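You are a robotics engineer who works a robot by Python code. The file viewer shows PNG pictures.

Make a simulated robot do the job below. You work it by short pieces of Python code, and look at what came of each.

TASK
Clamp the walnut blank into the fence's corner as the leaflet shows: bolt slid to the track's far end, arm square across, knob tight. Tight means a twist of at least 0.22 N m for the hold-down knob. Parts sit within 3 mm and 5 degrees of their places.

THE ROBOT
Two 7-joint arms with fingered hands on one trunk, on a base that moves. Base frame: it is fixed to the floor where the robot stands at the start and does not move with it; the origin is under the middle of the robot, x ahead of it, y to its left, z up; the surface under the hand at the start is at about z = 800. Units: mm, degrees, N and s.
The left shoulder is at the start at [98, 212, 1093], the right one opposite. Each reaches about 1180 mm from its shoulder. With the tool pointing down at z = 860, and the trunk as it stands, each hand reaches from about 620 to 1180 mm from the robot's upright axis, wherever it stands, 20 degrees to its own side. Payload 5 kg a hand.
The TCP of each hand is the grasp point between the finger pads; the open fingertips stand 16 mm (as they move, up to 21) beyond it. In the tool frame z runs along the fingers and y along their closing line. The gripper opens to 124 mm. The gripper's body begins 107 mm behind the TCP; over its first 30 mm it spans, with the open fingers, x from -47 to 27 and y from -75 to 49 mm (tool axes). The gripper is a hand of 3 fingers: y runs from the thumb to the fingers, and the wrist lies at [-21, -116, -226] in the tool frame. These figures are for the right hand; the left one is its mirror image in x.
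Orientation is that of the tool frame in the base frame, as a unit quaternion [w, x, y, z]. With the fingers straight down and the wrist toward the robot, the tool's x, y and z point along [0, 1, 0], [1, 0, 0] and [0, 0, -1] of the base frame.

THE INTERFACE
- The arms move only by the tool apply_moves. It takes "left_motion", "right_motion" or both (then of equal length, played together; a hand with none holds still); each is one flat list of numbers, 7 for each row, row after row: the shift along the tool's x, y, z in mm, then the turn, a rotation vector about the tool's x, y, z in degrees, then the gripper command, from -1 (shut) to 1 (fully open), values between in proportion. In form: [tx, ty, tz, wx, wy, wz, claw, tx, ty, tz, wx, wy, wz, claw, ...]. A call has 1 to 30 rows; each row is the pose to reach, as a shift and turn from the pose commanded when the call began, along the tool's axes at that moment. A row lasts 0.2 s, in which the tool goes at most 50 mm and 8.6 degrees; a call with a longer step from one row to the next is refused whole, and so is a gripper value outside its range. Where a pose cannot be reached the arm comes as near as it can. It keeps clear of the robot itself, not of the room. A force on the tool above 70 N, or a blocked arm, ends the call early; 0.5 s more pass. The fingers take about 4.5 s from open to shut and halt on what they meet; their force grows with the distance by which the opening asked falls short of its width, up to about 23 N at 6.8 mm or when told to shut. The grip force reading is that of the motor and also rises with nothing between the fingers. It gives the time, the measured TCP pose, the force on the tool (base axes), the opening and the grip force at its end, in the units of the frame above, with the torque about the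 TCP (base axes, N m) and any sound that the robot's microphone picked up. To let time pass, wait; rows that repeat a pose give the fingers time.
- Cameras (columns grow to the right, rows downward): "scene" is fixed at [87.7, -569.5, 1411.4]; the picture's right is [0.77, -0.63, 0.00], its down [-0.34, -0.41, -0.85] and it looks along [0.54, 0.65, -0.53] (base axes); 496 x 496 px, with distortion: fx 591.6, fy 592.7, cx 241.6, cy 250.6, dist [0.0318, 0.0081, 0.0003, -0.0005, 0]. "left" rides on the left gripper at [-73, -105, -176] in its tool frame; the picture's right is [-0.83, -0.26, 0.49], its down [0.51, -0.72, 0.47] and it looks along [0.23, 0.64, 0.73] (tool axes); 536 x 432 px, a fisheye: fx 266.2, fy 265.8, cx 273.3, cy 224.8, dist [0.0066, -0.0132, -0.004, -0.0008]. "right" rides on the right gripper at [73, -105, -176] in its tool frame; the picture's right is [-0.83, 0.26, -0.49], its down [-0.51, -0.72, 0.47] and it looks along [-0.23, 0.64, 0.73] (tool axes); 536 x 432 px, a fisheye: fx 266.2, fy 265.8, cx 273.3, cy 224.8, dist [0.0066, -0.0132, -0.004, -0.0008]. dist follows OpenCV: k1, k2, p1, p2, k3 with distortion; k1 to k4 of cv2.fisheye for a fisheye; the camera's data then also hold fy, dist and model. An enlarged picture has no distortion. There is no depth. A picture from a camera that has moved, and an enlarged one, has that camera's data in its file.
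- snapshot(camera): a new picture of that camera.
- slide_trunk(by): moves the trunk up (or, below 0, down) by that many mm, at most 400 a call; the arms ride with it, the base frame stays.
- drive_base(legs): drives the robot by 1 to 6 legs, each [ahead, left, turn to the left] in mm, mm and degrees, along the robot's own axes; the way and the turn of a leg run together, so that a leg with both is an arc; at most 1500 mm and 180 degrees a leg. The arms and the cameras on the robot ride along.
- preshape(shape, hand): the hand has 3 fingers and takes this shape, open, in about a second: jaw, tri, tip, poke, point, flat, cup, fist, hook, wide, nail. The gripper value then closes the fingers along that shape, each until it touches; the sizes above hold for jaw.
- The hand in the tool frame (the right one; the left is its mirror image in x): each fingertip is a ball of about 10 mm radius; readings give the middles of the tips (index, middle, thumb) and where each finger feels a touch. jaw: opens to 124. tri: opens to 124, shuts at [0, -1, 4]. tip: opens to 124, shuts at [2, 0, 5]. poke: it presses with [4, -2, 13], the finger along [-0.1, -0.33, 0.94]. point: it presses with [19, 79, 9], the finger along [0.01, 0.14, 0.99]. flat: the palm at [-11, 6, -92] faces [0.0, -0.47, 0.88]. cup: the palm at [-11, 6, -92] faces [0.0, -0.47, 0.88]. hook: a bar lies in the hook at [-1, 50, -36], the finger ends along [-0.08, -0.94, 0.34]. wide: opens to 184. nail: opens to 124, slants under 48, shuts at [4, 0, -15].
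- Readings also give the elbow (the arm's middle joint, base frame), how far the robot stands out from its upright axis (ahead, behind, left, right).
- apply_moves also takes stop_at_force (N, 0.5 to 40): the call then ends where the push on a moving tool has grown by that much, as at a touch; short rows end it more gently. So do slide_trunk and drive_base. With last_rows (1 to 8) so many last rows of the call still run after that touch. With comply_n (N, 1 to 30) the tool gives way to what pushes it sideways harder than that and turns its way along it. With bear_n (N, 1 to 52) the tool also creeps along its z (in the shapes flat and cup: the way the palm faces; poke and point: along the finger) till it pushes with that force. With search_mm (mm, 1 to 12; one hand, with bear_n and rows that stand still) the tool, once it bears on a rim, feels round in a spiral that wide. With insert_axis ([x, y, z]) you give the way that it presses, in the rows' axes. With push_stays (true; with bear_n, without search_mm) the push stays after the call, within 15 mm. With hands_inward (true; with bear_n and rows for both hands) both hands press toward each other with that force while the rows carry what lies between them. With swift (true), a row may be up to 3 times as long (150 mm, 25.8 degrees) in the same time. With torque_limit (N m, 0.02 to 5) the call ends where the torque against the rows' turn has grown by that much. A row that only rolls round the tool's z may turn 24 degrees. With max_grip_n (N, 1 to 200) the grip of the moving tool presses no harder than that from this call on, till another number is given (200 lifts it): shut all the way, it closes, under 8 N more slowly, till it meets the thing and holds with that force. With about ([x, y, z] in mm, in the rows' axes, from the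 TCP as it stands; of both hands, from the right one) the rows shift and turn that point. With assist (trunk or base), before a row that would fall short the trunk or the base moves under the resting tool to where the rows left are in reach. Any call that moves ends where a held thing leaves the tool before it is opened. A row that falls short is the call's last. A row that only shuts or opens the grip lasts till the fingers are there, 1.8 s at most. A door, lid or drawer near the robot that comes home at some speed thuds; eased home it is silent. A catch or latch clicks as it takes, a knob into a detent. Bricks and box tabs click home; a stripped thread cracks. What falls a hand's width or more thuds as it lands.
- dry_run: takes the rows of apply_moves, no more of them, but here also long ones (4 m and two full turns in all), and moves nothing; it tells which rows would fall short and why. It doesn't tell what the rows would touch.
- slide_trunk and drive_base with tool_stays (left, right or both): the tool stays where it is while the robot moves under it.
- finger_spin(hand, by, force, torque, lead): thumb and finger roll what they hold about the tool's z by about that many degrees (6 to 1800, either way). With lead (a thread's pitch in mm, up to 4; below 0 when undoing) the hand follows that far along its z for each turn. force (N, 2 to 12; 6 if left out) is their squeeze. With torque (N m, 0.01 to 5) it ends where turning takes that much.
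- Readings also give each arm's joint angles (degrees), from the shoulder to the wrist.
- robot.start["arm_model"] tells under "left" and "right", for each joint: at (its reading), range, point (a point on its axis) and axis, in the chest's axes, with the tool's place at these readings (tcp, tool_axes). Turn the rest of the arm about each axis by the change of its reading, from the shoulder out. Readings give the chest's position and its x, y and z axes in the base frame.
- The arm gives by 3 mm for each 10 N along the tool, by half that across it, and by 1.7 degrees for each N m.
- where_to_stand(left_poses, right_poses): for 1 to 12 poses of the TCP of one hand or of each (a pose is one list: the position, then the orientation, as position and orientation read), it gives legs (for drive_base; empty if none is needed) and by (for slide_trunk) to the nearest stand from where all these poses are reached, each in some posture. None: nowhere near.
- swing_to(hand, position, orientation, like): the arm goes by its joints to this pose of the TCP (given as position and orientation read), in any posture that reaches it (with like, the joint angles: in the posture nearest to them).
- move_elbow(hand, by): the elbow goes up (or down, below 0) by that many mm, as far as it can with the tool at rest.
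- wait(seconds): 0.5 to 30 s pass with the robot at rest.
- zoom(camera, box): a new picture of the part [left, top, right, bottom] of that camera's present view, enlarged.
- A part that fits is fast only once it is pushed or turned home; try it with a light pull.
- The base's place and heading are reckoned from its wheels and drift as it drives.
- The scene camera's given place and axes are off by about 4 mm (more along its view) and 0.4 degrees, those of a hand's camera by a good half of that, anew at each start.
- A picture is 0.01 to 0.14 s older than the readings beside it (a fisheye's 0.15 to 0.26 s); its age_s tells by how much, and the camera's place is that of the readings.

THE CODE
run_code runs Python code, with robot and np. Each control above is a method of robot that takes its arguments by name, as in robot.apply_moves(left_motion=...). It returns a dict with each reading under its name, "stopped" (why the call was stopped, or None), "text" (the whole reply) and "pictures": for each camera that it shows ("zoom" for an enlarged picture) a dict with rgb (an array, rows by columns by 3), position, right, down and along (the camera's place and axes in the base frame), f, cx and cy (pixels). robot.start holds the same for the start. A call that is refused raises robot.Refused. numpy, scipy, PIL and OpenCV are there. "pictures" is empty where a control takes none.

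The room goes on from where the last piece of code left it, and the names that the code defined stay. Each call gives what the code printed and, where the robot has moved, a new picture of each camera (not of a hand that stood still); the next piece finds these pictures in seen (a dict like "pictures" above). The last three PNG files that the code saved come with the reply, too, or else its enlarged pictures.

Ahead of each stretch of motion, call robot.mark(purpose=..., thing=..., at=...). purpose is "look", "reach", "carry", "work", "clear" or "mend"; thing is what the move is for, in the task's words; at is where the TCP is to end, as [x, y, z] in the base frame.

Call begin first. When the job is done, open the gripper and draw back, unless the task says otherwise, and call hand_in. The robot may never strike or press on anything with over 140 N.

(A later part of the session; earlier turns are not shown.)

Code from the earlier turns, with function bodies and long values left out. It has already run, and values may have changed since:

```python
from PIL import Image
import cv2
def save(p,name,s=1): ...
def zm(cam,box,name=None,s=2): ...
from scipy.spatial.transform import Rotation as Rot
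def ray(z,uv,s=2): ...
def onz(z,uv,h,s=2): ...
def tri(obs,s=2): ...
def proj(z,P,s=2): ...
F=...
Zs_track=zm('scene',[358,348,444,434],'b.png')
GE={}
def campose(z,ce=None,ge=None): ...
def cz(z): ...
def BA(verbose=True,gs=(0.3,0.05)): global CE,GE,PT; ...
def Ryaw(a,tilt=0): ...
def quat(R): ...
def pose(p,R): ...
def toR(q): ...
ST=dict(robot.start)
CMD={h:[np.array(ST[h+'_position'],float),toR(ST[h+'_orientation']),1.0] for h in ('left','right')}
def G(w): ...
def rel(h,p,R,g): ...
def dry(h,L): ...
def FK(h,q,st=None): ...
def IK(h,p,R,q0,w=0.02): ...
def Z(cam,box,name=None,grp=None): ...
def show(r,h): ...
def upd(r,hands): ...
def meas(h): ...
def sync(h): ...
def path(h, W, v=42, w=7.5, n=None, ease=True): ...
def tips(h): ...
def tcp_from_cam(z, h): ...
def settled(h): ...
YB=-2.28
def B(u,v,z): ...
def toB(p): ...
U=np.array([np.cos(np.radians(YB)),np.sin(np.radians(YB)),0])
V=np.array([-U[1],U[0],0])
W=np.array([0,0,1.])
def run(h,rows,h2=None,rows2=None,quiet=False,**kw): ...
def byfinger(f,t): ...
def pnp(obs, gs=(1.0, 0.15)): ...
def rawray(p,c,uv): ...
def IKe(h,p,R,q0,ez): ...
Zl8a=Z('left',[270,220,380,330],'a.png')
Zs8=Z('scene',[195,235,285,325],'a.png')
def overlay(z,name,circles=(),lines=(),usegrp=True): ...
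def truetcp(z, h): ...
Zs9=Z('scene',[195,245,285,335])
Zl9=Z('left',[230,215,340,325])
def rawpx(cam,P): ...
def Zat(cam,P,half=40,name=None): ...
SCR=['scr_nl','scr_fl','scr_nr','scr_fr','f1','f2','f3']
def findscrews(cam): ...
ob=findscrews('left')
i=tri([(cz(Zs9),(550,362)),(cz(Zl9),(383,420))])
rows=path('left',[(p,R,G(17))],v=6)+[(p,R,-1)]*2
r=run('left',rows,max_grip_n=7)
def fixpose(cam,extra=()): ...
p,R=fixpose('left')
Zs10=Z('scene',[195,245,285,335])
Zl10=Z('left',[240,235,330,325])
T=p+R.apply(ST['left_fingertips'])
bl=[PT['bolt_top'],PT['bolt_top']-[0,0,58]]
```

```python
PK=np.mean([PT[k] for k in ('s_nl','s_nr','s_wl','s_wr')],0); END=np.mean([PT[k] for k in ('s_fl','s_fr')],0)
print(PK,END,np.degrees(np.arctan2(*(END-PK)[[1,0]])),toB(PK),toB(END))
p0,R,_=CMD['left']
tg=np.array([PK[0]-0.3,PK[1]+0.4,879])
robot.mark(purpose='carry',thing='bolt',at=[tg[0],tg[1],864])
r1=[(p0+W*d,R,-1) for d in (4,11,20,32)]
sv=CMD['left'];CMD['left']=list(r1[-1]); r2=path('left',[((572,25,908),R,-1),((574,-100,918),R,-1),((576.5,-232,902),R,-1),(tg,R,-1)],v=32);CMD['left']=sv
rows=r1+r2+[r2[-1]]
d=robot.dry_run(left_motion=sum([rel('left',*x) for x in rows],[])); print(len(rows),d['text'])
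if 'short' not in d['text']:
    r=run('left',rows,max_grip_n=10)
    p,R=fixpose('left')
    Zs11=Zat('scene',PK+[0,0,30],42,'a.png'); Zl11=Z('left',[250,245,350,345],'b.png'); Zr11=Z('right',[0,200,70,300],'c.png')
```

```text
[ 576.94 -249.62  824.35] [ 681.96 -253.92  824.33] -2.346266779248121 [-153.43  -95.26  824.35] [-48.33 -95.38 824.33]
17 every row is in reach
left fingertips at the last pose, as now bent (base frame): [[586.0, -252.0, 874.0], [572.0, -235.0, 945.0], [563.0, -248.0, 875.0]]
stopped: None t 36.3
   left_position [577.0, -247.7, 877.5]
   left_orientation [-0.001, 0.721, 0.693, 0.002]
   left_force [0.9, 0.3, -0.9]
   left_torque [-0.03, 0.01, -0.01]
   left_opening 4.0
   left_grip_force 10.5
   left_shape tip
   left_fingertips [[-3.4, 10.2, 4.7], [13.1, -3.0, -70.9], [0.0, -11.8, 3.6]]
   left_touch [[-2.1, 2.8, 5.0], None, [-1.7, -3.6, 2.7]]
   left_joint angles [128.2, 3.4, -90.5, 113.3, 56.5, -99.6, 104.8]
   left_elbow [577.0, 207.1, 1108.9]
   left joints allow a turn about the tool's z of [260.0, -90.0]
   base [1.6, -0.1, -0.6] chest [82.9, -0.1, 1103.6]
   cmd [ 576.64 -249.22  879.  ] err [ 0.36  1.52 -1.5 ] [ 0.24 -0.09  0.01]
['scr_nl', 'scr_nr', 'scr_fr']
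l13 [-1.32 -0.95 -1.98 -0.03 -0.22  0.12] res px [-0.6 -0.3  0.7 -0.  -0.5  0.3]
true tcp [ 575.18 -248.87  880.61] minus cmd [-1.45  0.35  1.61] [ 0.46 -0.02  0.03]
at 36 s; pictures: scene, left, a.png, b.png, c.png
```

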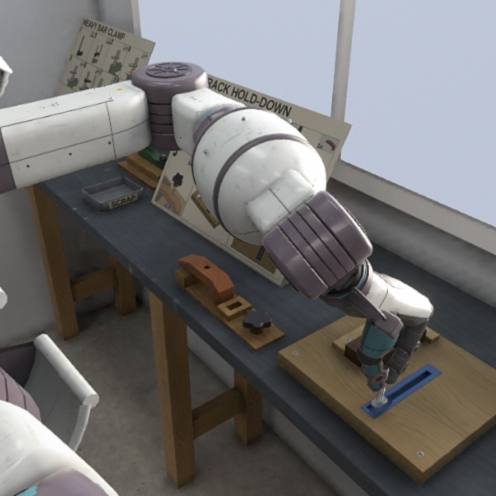

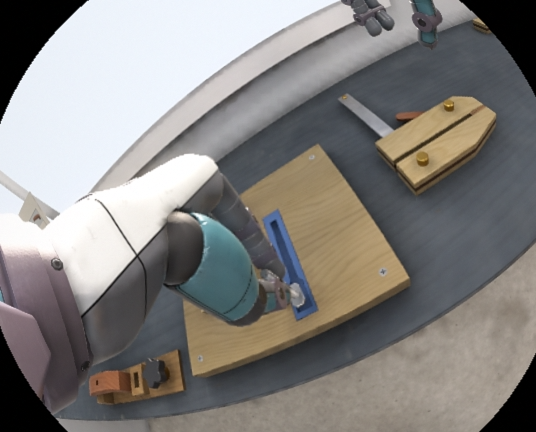

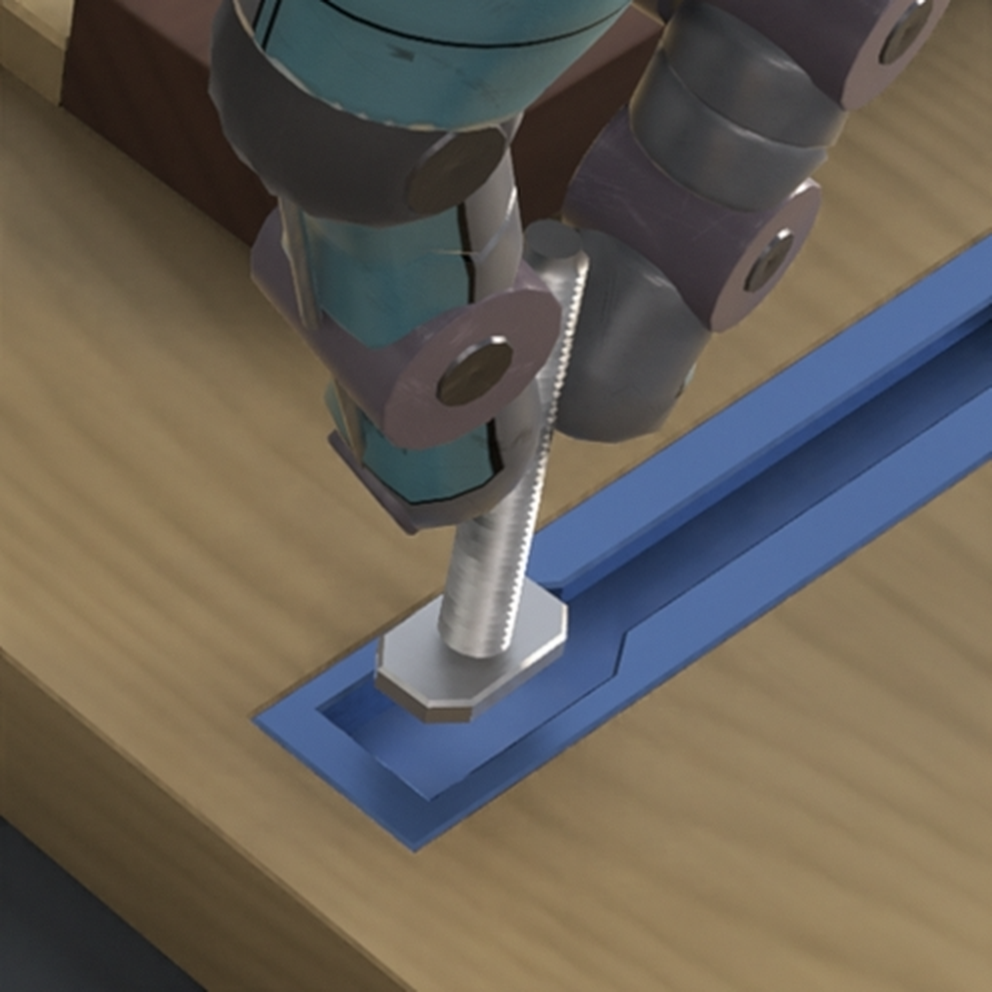

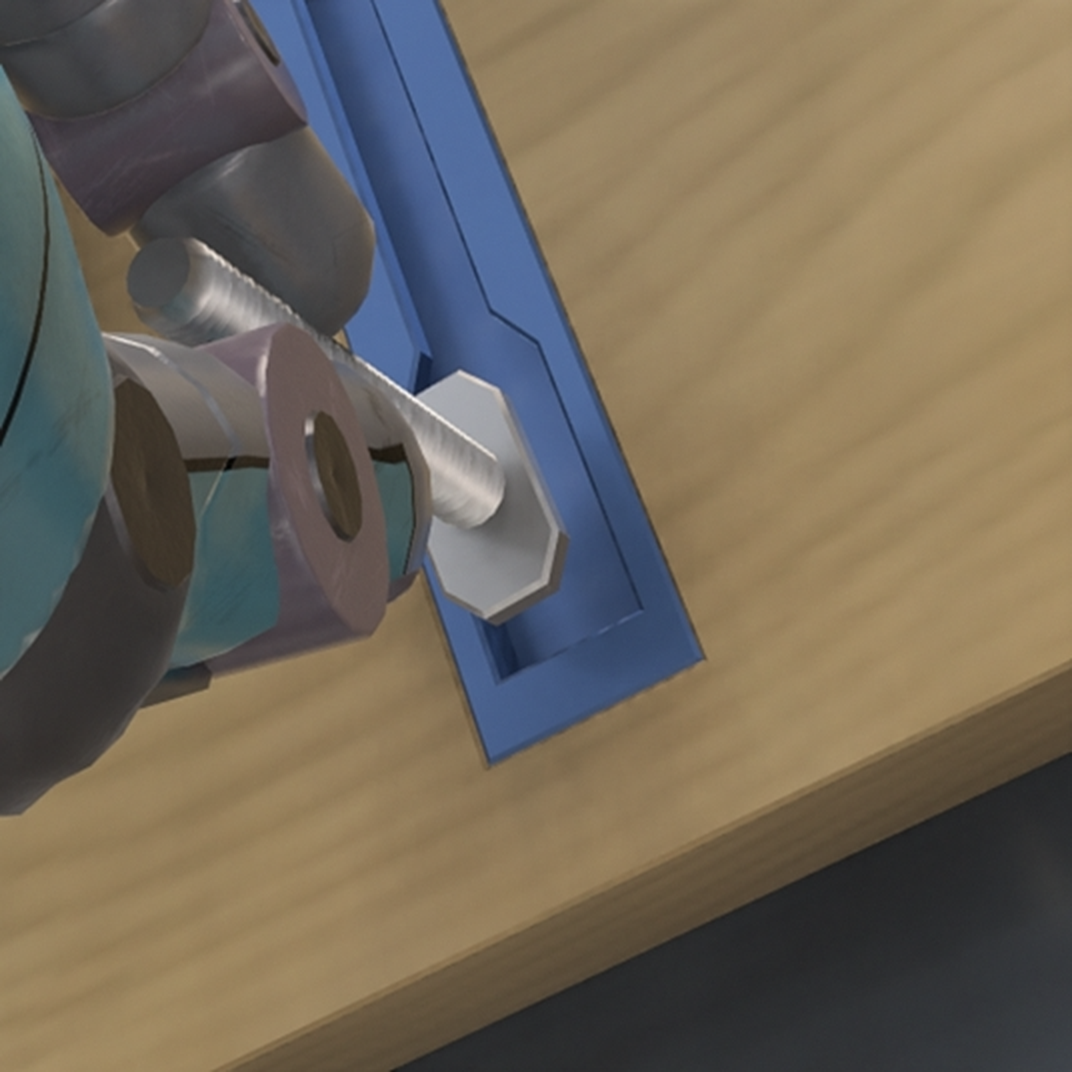

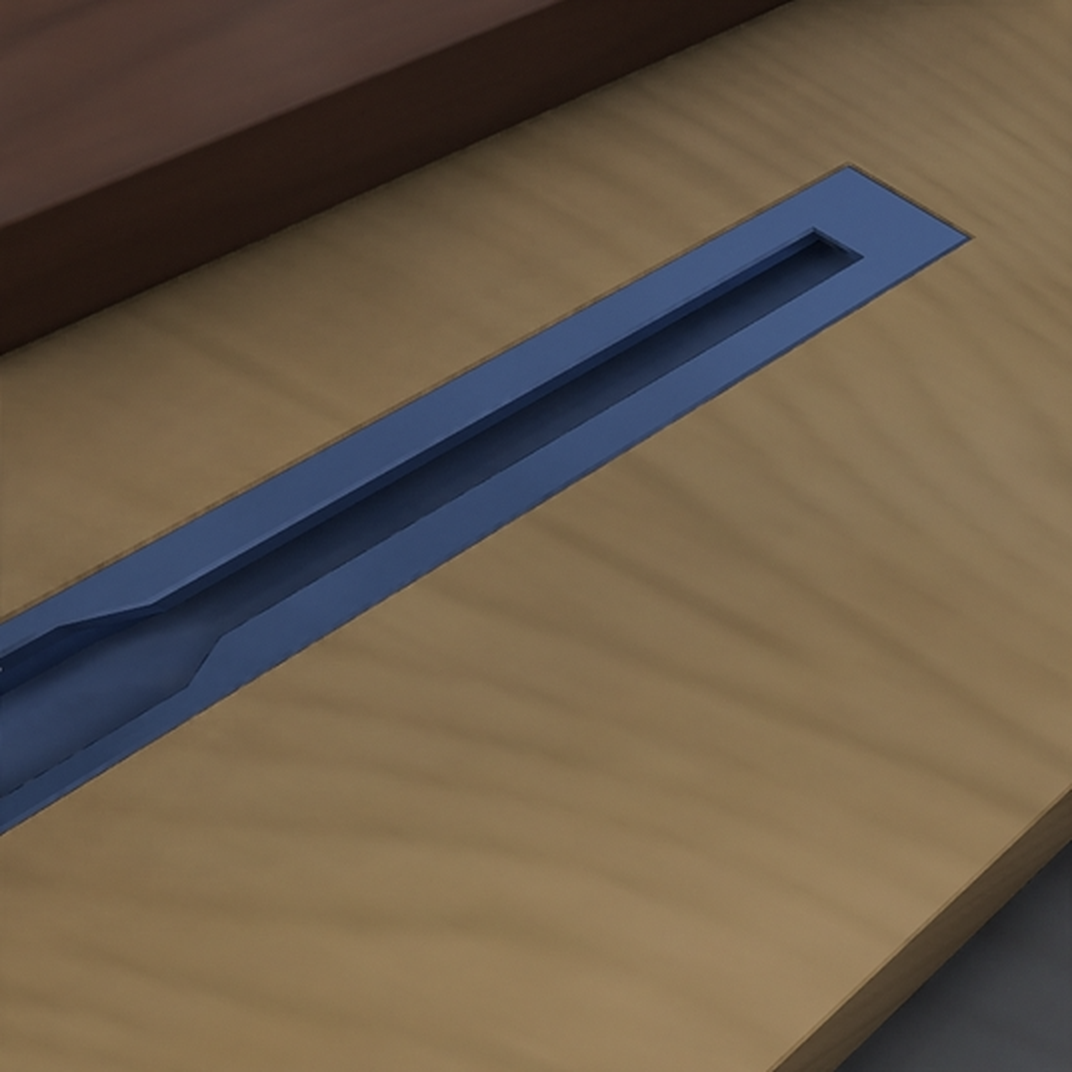

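```python
for k,z,uv in findscrews('left'): F[k].append((z,uv))
for k,uv in dict(t_nl=(489,766),t_nr=(706,659),s_nl=(497,684),s_nr=(643,610),s_wr=(539,344),s_mr=(491,311),s_ml=(421,352)).items(): F[k].append((Zl11,uv))
BA(verbose=['scr_nl','fcorner','t_nl','t_nr','s_nl','s_nr','s_wr','s_mr','s_ml','s_fl','s_fr'],gs=(0.9,0.15))
PK=np.mean([PT[k] for k in ('s_nl','s_nr','s_wl','s_wr')],0); END=np.mean([PT[k] for k in ('s_fl','s_fr')],0)
def toT(p): d=np.asarray(p)-PK; return np.array([d@U,d@V,d[2]])
print(PK,END,toT(END))
H={}
for k,(a,b) in dict(near_r=((427,703),(546,584)),near_l=((379,672),(487,617)),r_near=((470,704),(560,531)),r_far=((563,634),(497,389)),far_r=((564,606),(458,371)),l_near=((383,637),(443,592)),top=((551,241),(158,274))).items():
    P,e=tri([(cz(Zs11),a),(cz(Zl11),b)]); H[k]=P; print(k,toT(P),e)
hz=np.mean([H[k][2] for k in H if k!='top'])
for k,b in dict(near_r=(546,584),near_l=(487,617),r_near=(560,531),r_far=(497,389),far_r=(458,371),l_near=(443,592)).items(): print(k,toT(onz(cz(Zl11),b,hz)))
p,R=truetcp(Zl11,'left'); print(p,toT(p),toT(CMD['left'][0]))
```

```text
scene [-5.51  1.69  4.44  0.3   0.09  0.14]
left [-0.16 -2.33 -5.03  0.2  -0.13  0.13]
right [-0.5  -1.36 -3.38  0.05 -0.08 -0.13]
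l0 [ 0.08  0.21 -0.05  0.06  0.02  0.03]
l11 [ 0.5   0.87 -0.49  0.06 -0.01 -0.01]
l13 [-0.43 -0.72 -0.95 -0.01 -0.26  0.07]
l2 [ 0.31 -0.09 -0.09  0.01  0.02 -0.01]
l9 [-0.52 -0.86  1.32  0.01  0.07  0.02]
r0 [-0.03  0.25 -0.04 -0.16  0.05  0.1 ]
r1 [ 0.05 -0.42 -0.42 -0.08  0.05 -0.04]
r2 [-0.51 -0.42  0.92  0.01  0.03  0.06]
r5 [ 0.34  0.22 -0.71  0.48 -0.25 -0.3 ]
scr_nl [ 563.86 -106.54  825.01] [0.79 0.76 0.77] [1.0, 0.5, 0.6, 0.3, 0.6, 0.5, 0.3, 0.7]
fcorner [ 734.12 -160.6   833.68] [0.79 0.75 0.77] [0.4, 0.4, 0.4]
t_nl [ 555.62 -236.74  824.11] [0.81 0.78 0.78] [0.5, 0.7, 0.6, 0.4]
t_nr [ 554.52 -260.9   824.1 ] [0.82 0.79 0.78] [0.6, 0.5, 0.7, 0.8]
s_nl [ 562.23 -240.66  824.3 ] [0.81 0.77 0.81] [1.2, 0.3, 0.8]
s_nr [ 561.55 -257.31  824.34] [0.82 0.78 0.81] [1.2, 1.2, 0.3]
s_fl [ 682.19 -249.46  824.3 ] [0.84 0.78 0.81] [0.8, 1.0]
s_fr [ 681.83 -258.53  824.31] [0.85 0.78 0.81] [0.9, 1.4]
s_wr [ 591.77 -258.61  824.32] [0.82 0.78 0.81] [1.5, 0.8, 1.5]
s_ml [ 598.15 -245.95  824.27] [0.82 0.78 0.81] [1.8, 3.1, 1.3]
s_mr [ 597.92 -255.19  824.33] [0.82 0.78 0.81] [1.5, 1.4, 1.0]
[ 576.97 -249.65  824.32] [ 682.01 -253.99  824.31] [105.13  -0.16  -0.01]
near_r [-11.65  -2.78   8.27] [0.31 0.31]
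near_l [-11.26   4.42   6.85] [0.38 0.38]
r_near [-7.44 -5.6   7.7 ] [0.09 0.09]
r_far [ 9.45 -4.32  6.72] [0.07 0.07]
far_r [14.31 -0.49  4.9 ] [0.11 0.11]
l_near [-6.79  7.94  6.57] [0.46 0.46]
top [ 6.17  3.62 61.14] [0.16 0.16]
near_r [-11.21  -2.06   6.84]
near_l [-11.44   4.77   6.84]
r_near [-7.11 -5.27  6.84]
r_far [ 9.35 -4.3   6.84]
far_r [13.21 -1.04  6.84]
l_near [-7.12  8.26  6.84]
[ 575.51 -249.23  879.37] [-1.47  0.37 55.05] [-0.35  0.41 54.68]
at 36 s; pictures: t.png
```

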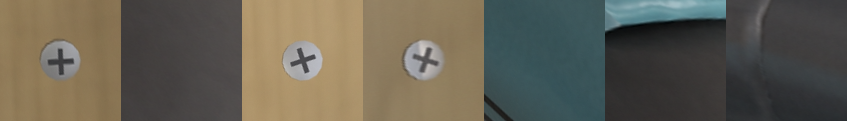

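```python
def onplane(z,uv,P0,n):
    o,d=ray(cz(z),uv); return o+d*((P0-o)@n)/(d@n)
print('floor',toT(onplane(Zl11,(519,668),PK+V*8.1,V)),'lip',toT(onplane(Zs_track,(330,583),PK+V*4.4,V)))
p0,R0,_=CMD['left']; R=Ryaw(YB-2.5); p1=p0+U*0.9-V*0.5
robot.mark(purpose='carry',thing='bolt',at=list(p1-W*14))
rows=[(p1-W*d,R,-1) for d in (1.5,3.5,5.5,7.5,9.5,11,12.5,13.5,14.5,15.5,16.5,17.5)]
r=run('left',rows,stop_at_force=2.0)
p,R=fixpose('left')
Zs12=Zat('scene',PK+[0,0,22],42,'a.png'); Zl12=Z('left',[250,245,350,345],'b.png')
```

```text
floor [-11.97   8.1   -6.77] lip [21.24  4.4  -3.64]
stopped: None t 39.0
   left_position [577.7, -249.8, 862.1]
   left_orientation [0.0, 0.735, 0.678, 0.003]
   left_force [1.2, -0.3, 2.0]
   left_torque [0.03, -0.03, -0.02]
   left_opening 4.0
   left_grip_force 10.2
   left_shape tip
   left_fingertips [[-3.4, 10.2, 4.7], [13.1, -3.0, -70.9], [0.0, -11.8, 3.6]]
   left_touch [[-1.9, 2.9, 4.7], None, [-2.9, -3.8, 2.5]]
   left_joint angles [127.1, 4.0, -91.6, 113.6, 54.5, -97.6, 103.0]
   left_elbow [575.7, 208.9, 1103.9]
   left joints allow a turn about the tool's z of [260.0, -80.0]
   base [1.6, -0.1, -0.6] chest [82.6, 0.2, 1103.6]
   cmd [ 577.52 -249.76  861.5 ] err [ 0.18 -0.04  0.6 ] [ 0.23 -0.25  0.16]
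['scr_nl', 'scr_nr', 'scr_fr']
l14 [ 1.4  -1.8   0.51  0.03  0.03 -0.02] res px [-0.2 -0.4  0.6 -0.2 -0.5  0.5]
true tcp [ 577.53 -250.2   862.03] minus cmd [ 0.02 -0.44  0.53] [ 0.2  -0.17  0.2 ]
at 39 s; pictures: scene, left, t.png, a.png, b.png
```

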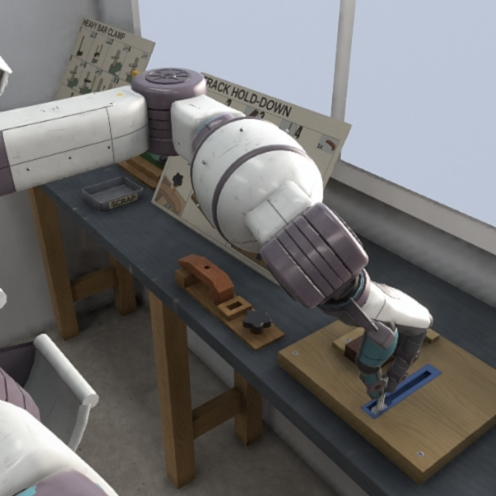

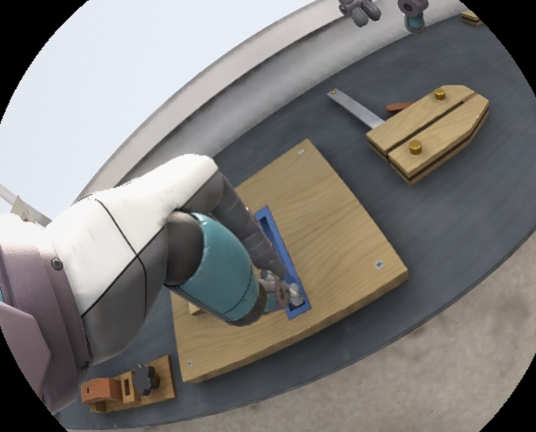

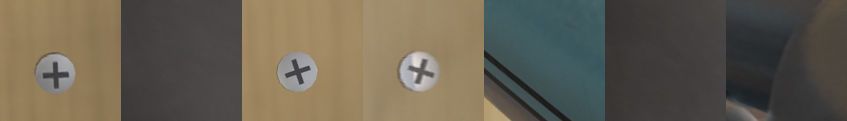

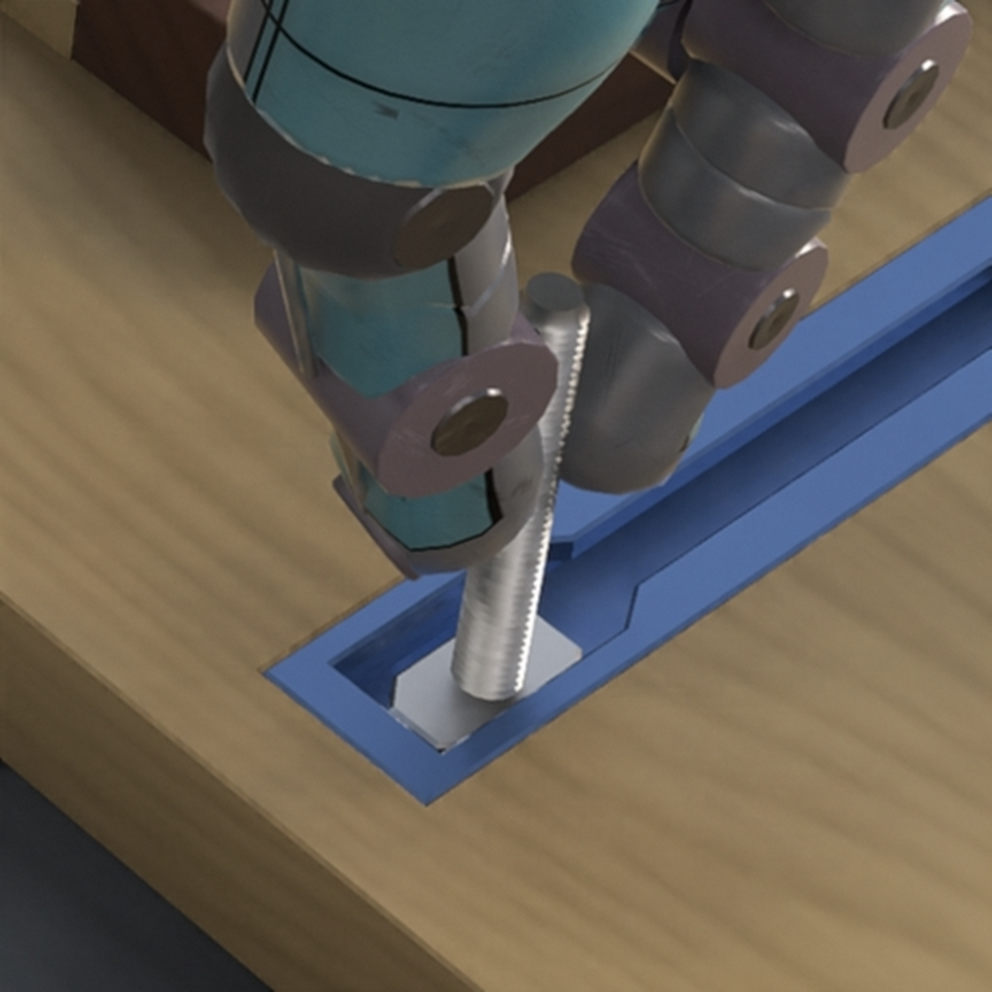

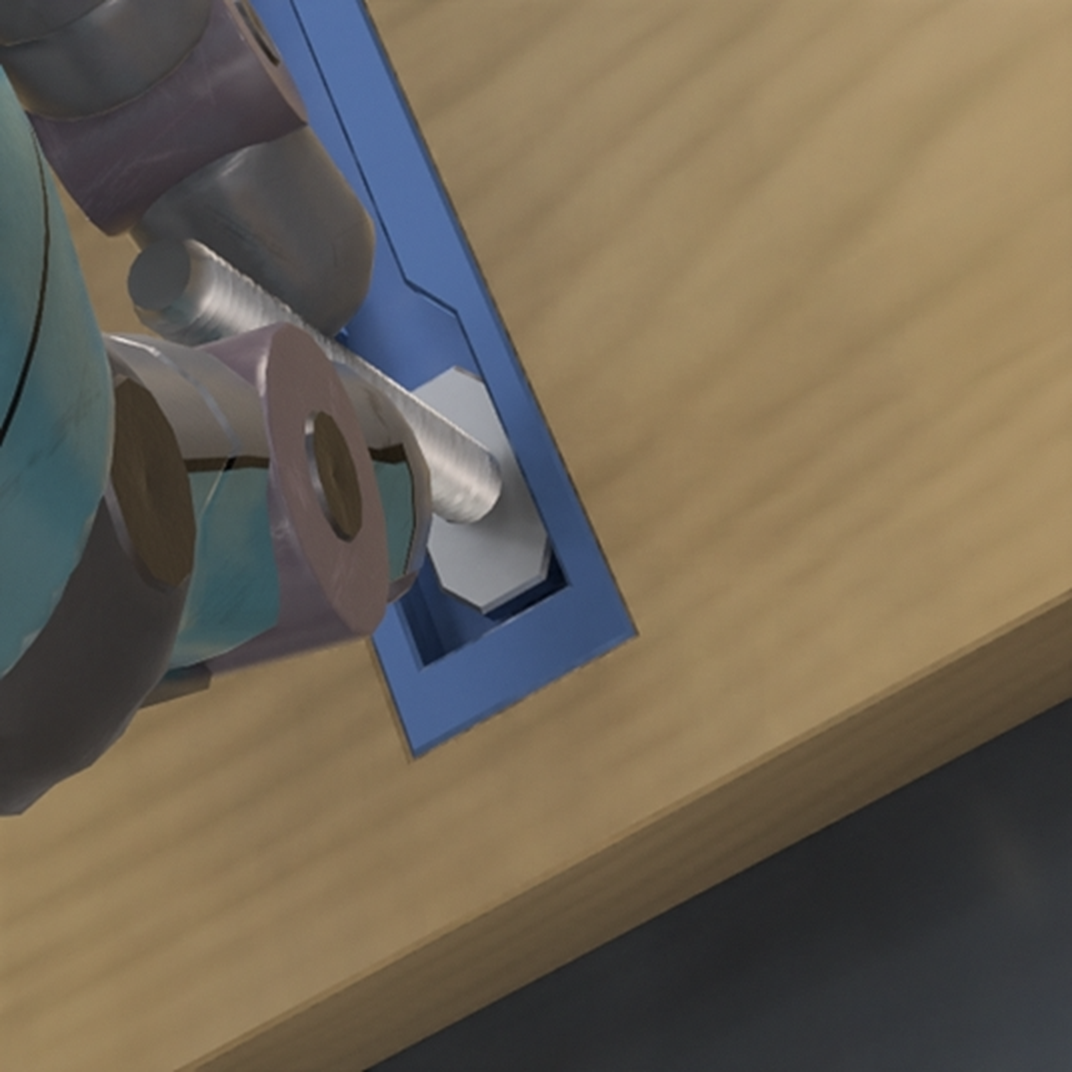

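```python
for b in [(543,578),(482,611),(455,366),(440,585)]: print(toT(onz(cz(Zl12),b,PK[2]-6)))
print('top',toT(onz(cz(Zl12),(160,276),877)),toT(onz(cz(Zs12),(553,292),877)))
p0,R,_=CMD['left']; D=(END-PK); D[2]=0; D/=np.linalg.norm(D)
robot.mark(purpose='work',thing='bolt',at=list(p0+D*101+W*1.5))
ds=[1.5]+list(np.arange(5,96,5))+[98,100,101.5,103,104,105]
rows=[(p0+D*d+W*1.4,R,-1) for d in ds]
r=run('left',rows,stop_at_force=3.0)
p,R=fixpose('left'); print(toT(p))
Zs13=Zat('scene',p-[0,0,16],42,'a.png'); Zl13=Z('left',[250,235,350,335],'b.png'); Zr13=Z('right',[0,165,75,250],'c.png')
```

```text
[-10.48  -4.08  -6.  ]
[-10.34   2.8   -6.  ]
[13.49 -4.02 -6.  ]
[-5.97  5.83 -6.  ]
top [ 1.97 -1.35 52.68] [ 1.66 -0.58 52.68]
stopped: stopped in row 7 (left hand): the force on the tool changed by as much as was asked; the commanded pose now lies on the row's line, as far along as the tool got t 40.8
   left_position [598.5, -249.4, 863.0]
   left_orientation [-0.001, 0.735, 0.678, 0.002]
   left_force [0.2, -1.0, -0.6]
   left_torque [0.0, 0.02, 0.04]
   left_opening 3.4
   left_grip_force 10.1
   left_shape tip
   left_fingertips [[-3.4, 10.2, 4.7], [13.1, -3.0, -70.9], [-0.4, -13.8, 3.3]]
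   left_touch [[-1.7, 3.1, 5.7], None, [-1.3, -3.5, 4.4]]
   left_joint angles [127.4, 4.6, -91.8, 111.5, 54.5, -95.8, 101.0]
   left_elbow [579.2, 212.0, 1106.2]
   left joints allow a turn about the tool's z of [250.0, -80.0]
   stopped in row 7 (left hand) the force on the tool changed by as much as was asked; the commanded pose now lies on the row's line, as far along as the tool got
   base [1.7, -0.1, -0.6] chest [82.9, 0.2, 1103.9]
   cmd [ 598.45 -250.62  862.9 ] err [0.05 1.22 0.1 ] [ 0.24 -0.09  0.16]
['scr_nl', 'scr_nr', 'scr_fr']
l15 [ 1.01  1.07  0.93  0.05  0.03 -0.01] res px [ 0.1 -0.7  0.7  0.4 -1.1  0.3]
true tcp [ 596.93 -249.8   862.82] minus cmd [-1.52  0.83 -0.08] [ 0.14 -0.08  0.17]
[19.96  0.65 38.5 ]
at 41 s; pictures: scene, left, a.png, b.png, c.png
```

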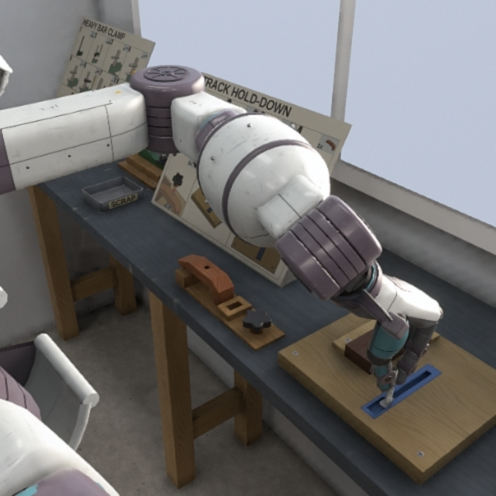

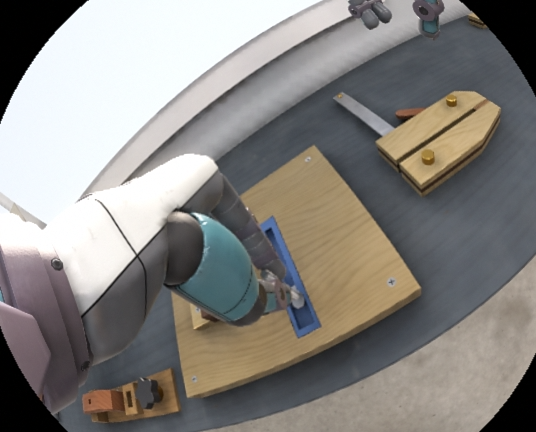

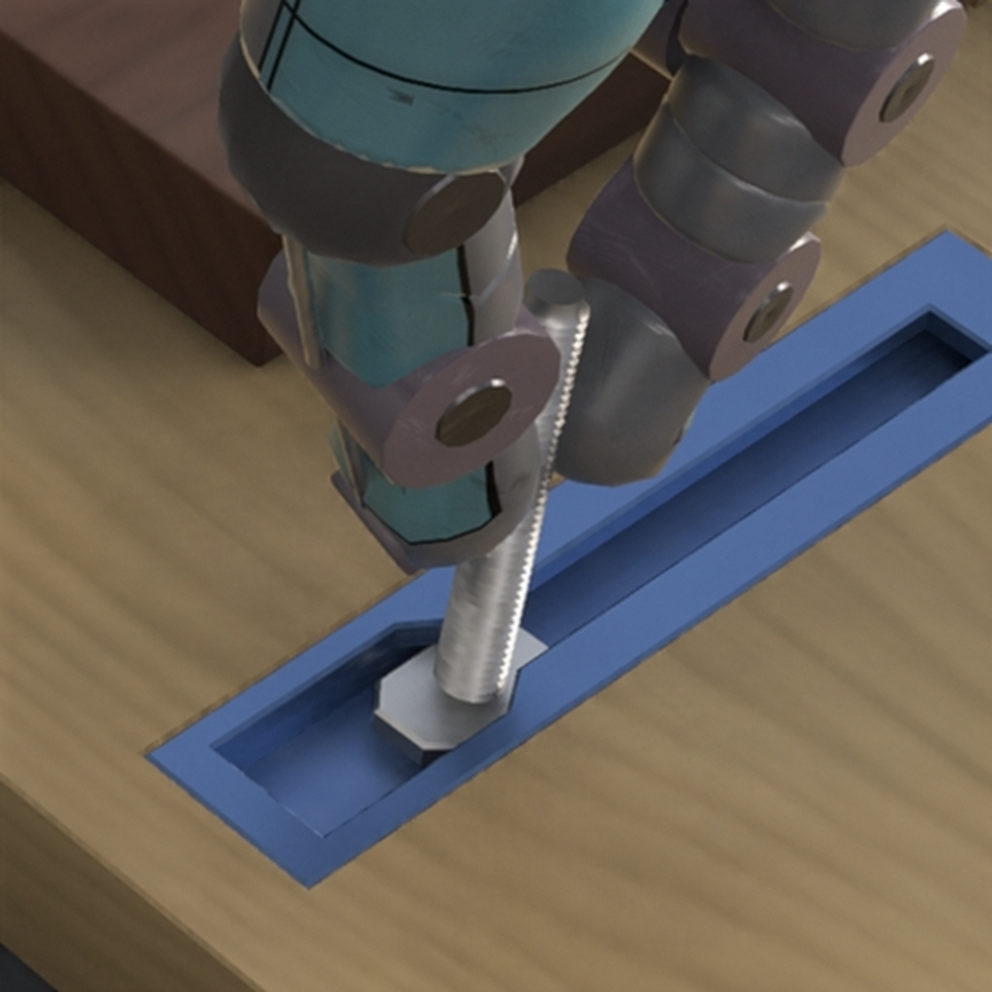

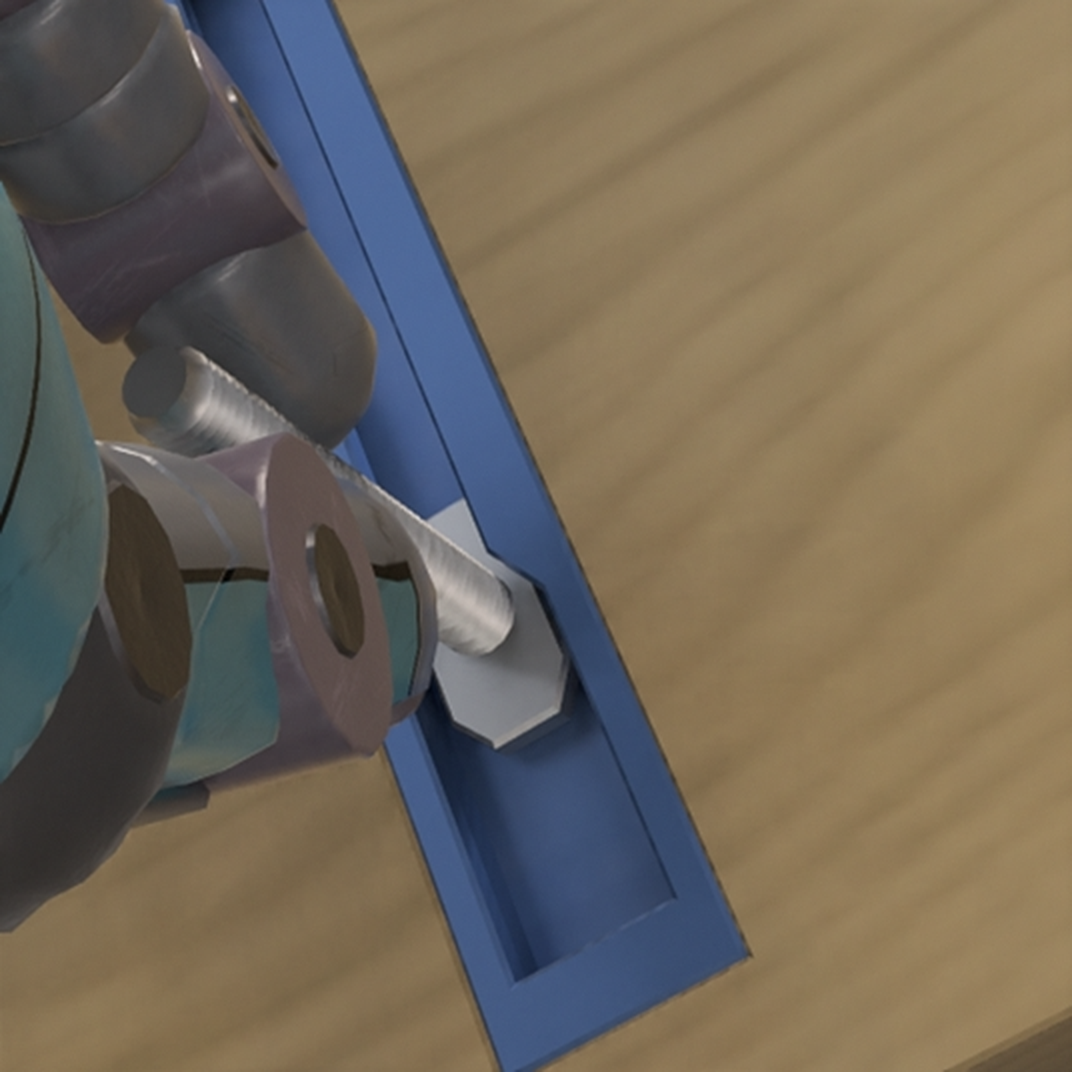

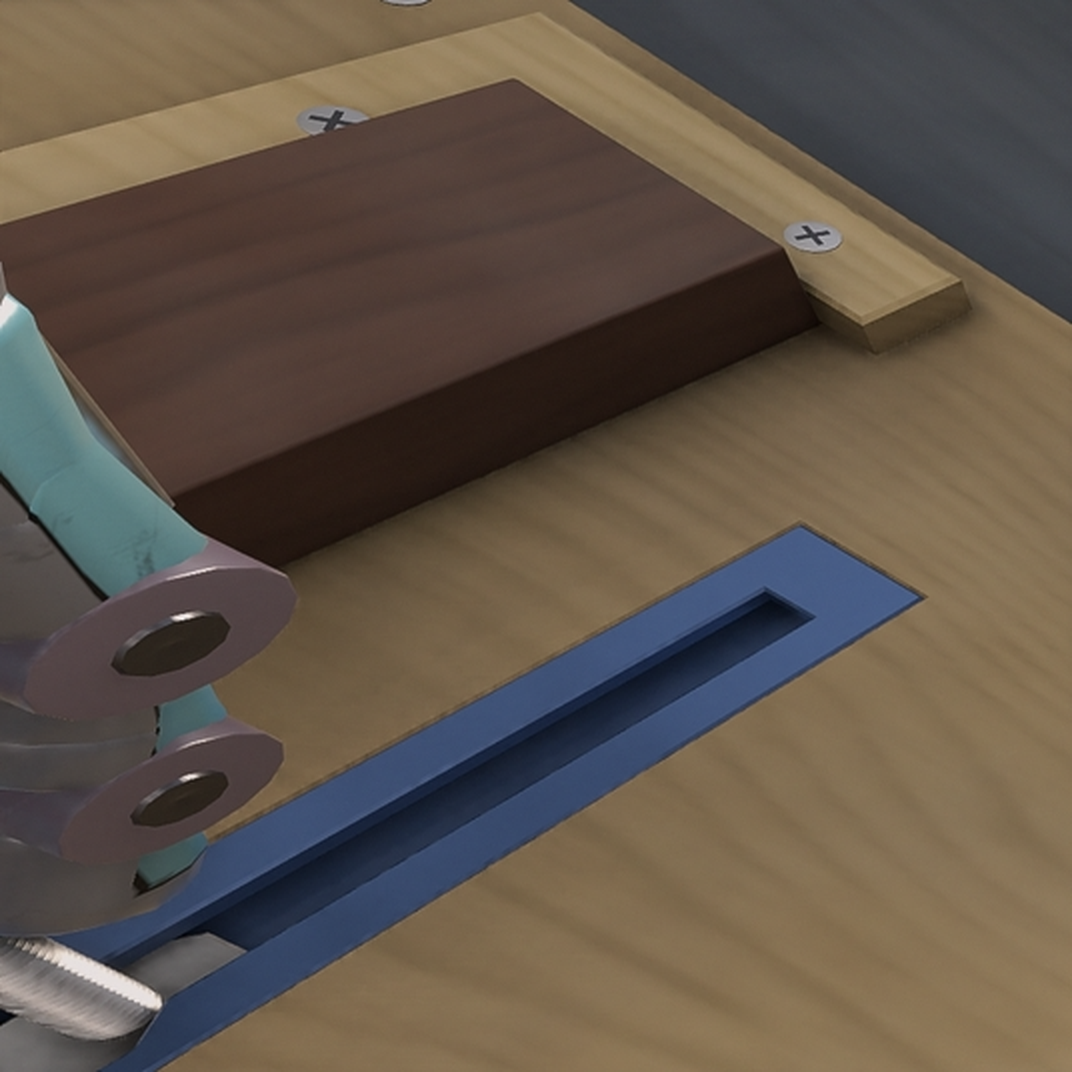

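```python
pnp([(Zl13,(751,957),PT['t_nr']),(Zl13,(513,984),PT['s_nl']),(Zl13,(677,898),PT['s_nr']),(Zl13,(540,586),PT['s_wr']),(Zl13,(491,552),PT['s_mr'])]+[(z,uv,PT[k]) for k,z,uv in findscrews('left')],gs=(0.9,0.15))
pnp([(Zr13,(812,236),PT['f3']),(Zr13,(334,122),PT['f2']),(Zr13,(800,522),PT['t_fl']),(Zr13,(925,598),PT['t_fr']),(Zr13,(767,590),PT['s_fl']),(Zr13,(814,617),PT['s_fr'])]+[(z,uv,PT[k]) for k,z,uv in findscrews('right')],gs=(0.9,0.15))
for nm,a,b in [('near_r',(421,751),(561,709)),('near_l',(374,713),(495,746)),('l_near',(379,681),(453,719))]:
    P,e=tri([(cz(Zs13),a),(cz(Zl13),b)]); print(nm,toT(P),e,toT(onz(cz(Zl13),b,PK[2]-5)),toT(onz(cz(Zs13),a,PK[2]-5)))
P,e=tri([(cz(Zs13),(548,647)),(cz(Zl13),(466,498))]); print('far_r',toT(P),e,toT(onz(cz(Zl13),(466,498),PK[2]-5.5)))
print('far_l',toT(onz(cz(Zr13),(210,932),PK[2]-5.5)))
P,e=tri([(cz(Zs13),(553,287)),(cz(Zl13),(153,383))]); print('top',toT(P),e,toT(onz(cz(Zl13),(153,383),877.6)),toT(onz(cz(Zs13),(553,287),877.6)))
```

```text
l15 [ 1.64  1.13  1.02  0.07 -0.08  0.03] res px [ 0.1 -1.6 -0.7  2.6 -0.2 -0.5  5.9  0.3 -1.4 -2.3 -0.4 -0.3 -0.6  1.2 -1.3 -0. ]
r15 [-0.34  0.29 -0.24  0.02  0.04  0.  ] res px [ 1.1 -0.2  0.1 -1.1  1.8  2.9  0.8  0.8 -1.9  0.3  0.3  1.9 -0.4 -0.7 -0.2  1.  -1.1 -1.5  0.6 -0.5]
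near_r [ 5.94 -4.03 -3.91] [0.03 0.03] [ 6.39 -3.69 -5.  ] [ 6.85 -3.44 -5.  ]
near_l [ 6.01  3.06 -3.86] [0.15 0.15] [ 6.42  3.57 -5.  ] [ 7.02  3.58 -5.  ]
l_near [10.33  6.05 -4.06] [0.1 0.1] [10.7   6.46 -5.  ] [11.15  6.51 -5.  ]
far_r [27.68 -3.74 -1.64] [0.32 0.32] [29.96 -2.82 -5.5 ]
far_l [29.35  4.08 -5.5 ]
top [19.95 -0.87 55.12] [0.04 0.04] [21.21 -0.12 53.28] [21.65  0.32 53.28]
at 41 s; pictures: t.png
```

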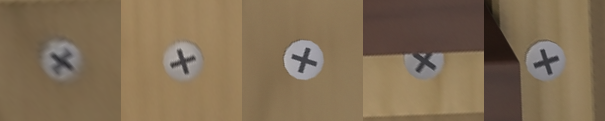

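```python
p0,_,_=CMD['left']; R=Ryaw(YB-1.8,-3)
robot.mark(purpose='work',thing='bolt',at=list(p0+D*80))
ds=[0.5,2.5,6,10]+list(np.arange(15,76,5))+[78,80,81.5,83,84]
rows=[(p0+D*d-W*0.2,R if i else Ryaw(YB-2.2,-1.5),-1) for i,d in enumerate(ds)]
r=run('left',rows,stop_at_force=3.5)
p,R=fixpose('left'); print(toT(p))
Zs14=Zat('scene',p-[0,0,16],42,'a.png'); Zl14=Z('left',[250,235,350,335],'b.png'); Zr14=Z('right',[0,165,75,250],'c.png')
```

```text
stopped: stopped in row 5 (left hand): the force on the tool changed by as much as was asked; the commanded pose now lies on the row's line, as far along as the tool got t 42.4
   left_position [602.8, -249.5, 862.7]
   left_orientation [0.018, 0.732, 0.681, 0.017]
   left_force [0.6, 0.6, -0.7]
   left_torque [-0.01, 0.03, -0.03]
   left_opening 3.0
   left_grip_force 9.9
   left_shape tip
   left_fingertips [[-3.4, 10.2, 4.7], [13.1, -3.0, -70.9], [-0.6, -13.1, 2.8]]
   left_touch [[-1.5, 2.7, 4.5], None, [-2.4, -4.9, 3.8]]
   left_joint angles [127.5, 4.3, -92.6, 112.0, 51.8, -96.4, 102.2]
   left_elbow [579.5, 212.5, 1105.3]
   left joints allow a turn about the tool's z of [260.0, -80.0]
   stopped in row 5 (left hand) the force on the tool changed by as much as was asked; the commanded pose now lies on the row's line, as far along as the tool got
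   base [1.7, -0.1, -0.6] chest [82.6, 0.2, 1103.9]
   cmd [ 602.75 -250.8   862.7 ] err [0.05 1.3  0.  ] [ 0.03  0.16 -0.05]
['scr_nl', 'scr_nr', 'scr_fr', 'f1']
l16 [ 0.2   0.99  0.51  0.    0.01 -0.01] res px [-1.3  0.5  0.4  0.7 -1.9 -0.1  2.5 -1.3]
true tcp [ 602.95 -250.54  862.56] minus cmd [ 0.21  0.26 -0.14] [ 0.08  0.17 -0.06]
[26.    0.14 38.24]
at 42 s; pictures: scene, left, a.png, b.png, c.png
```

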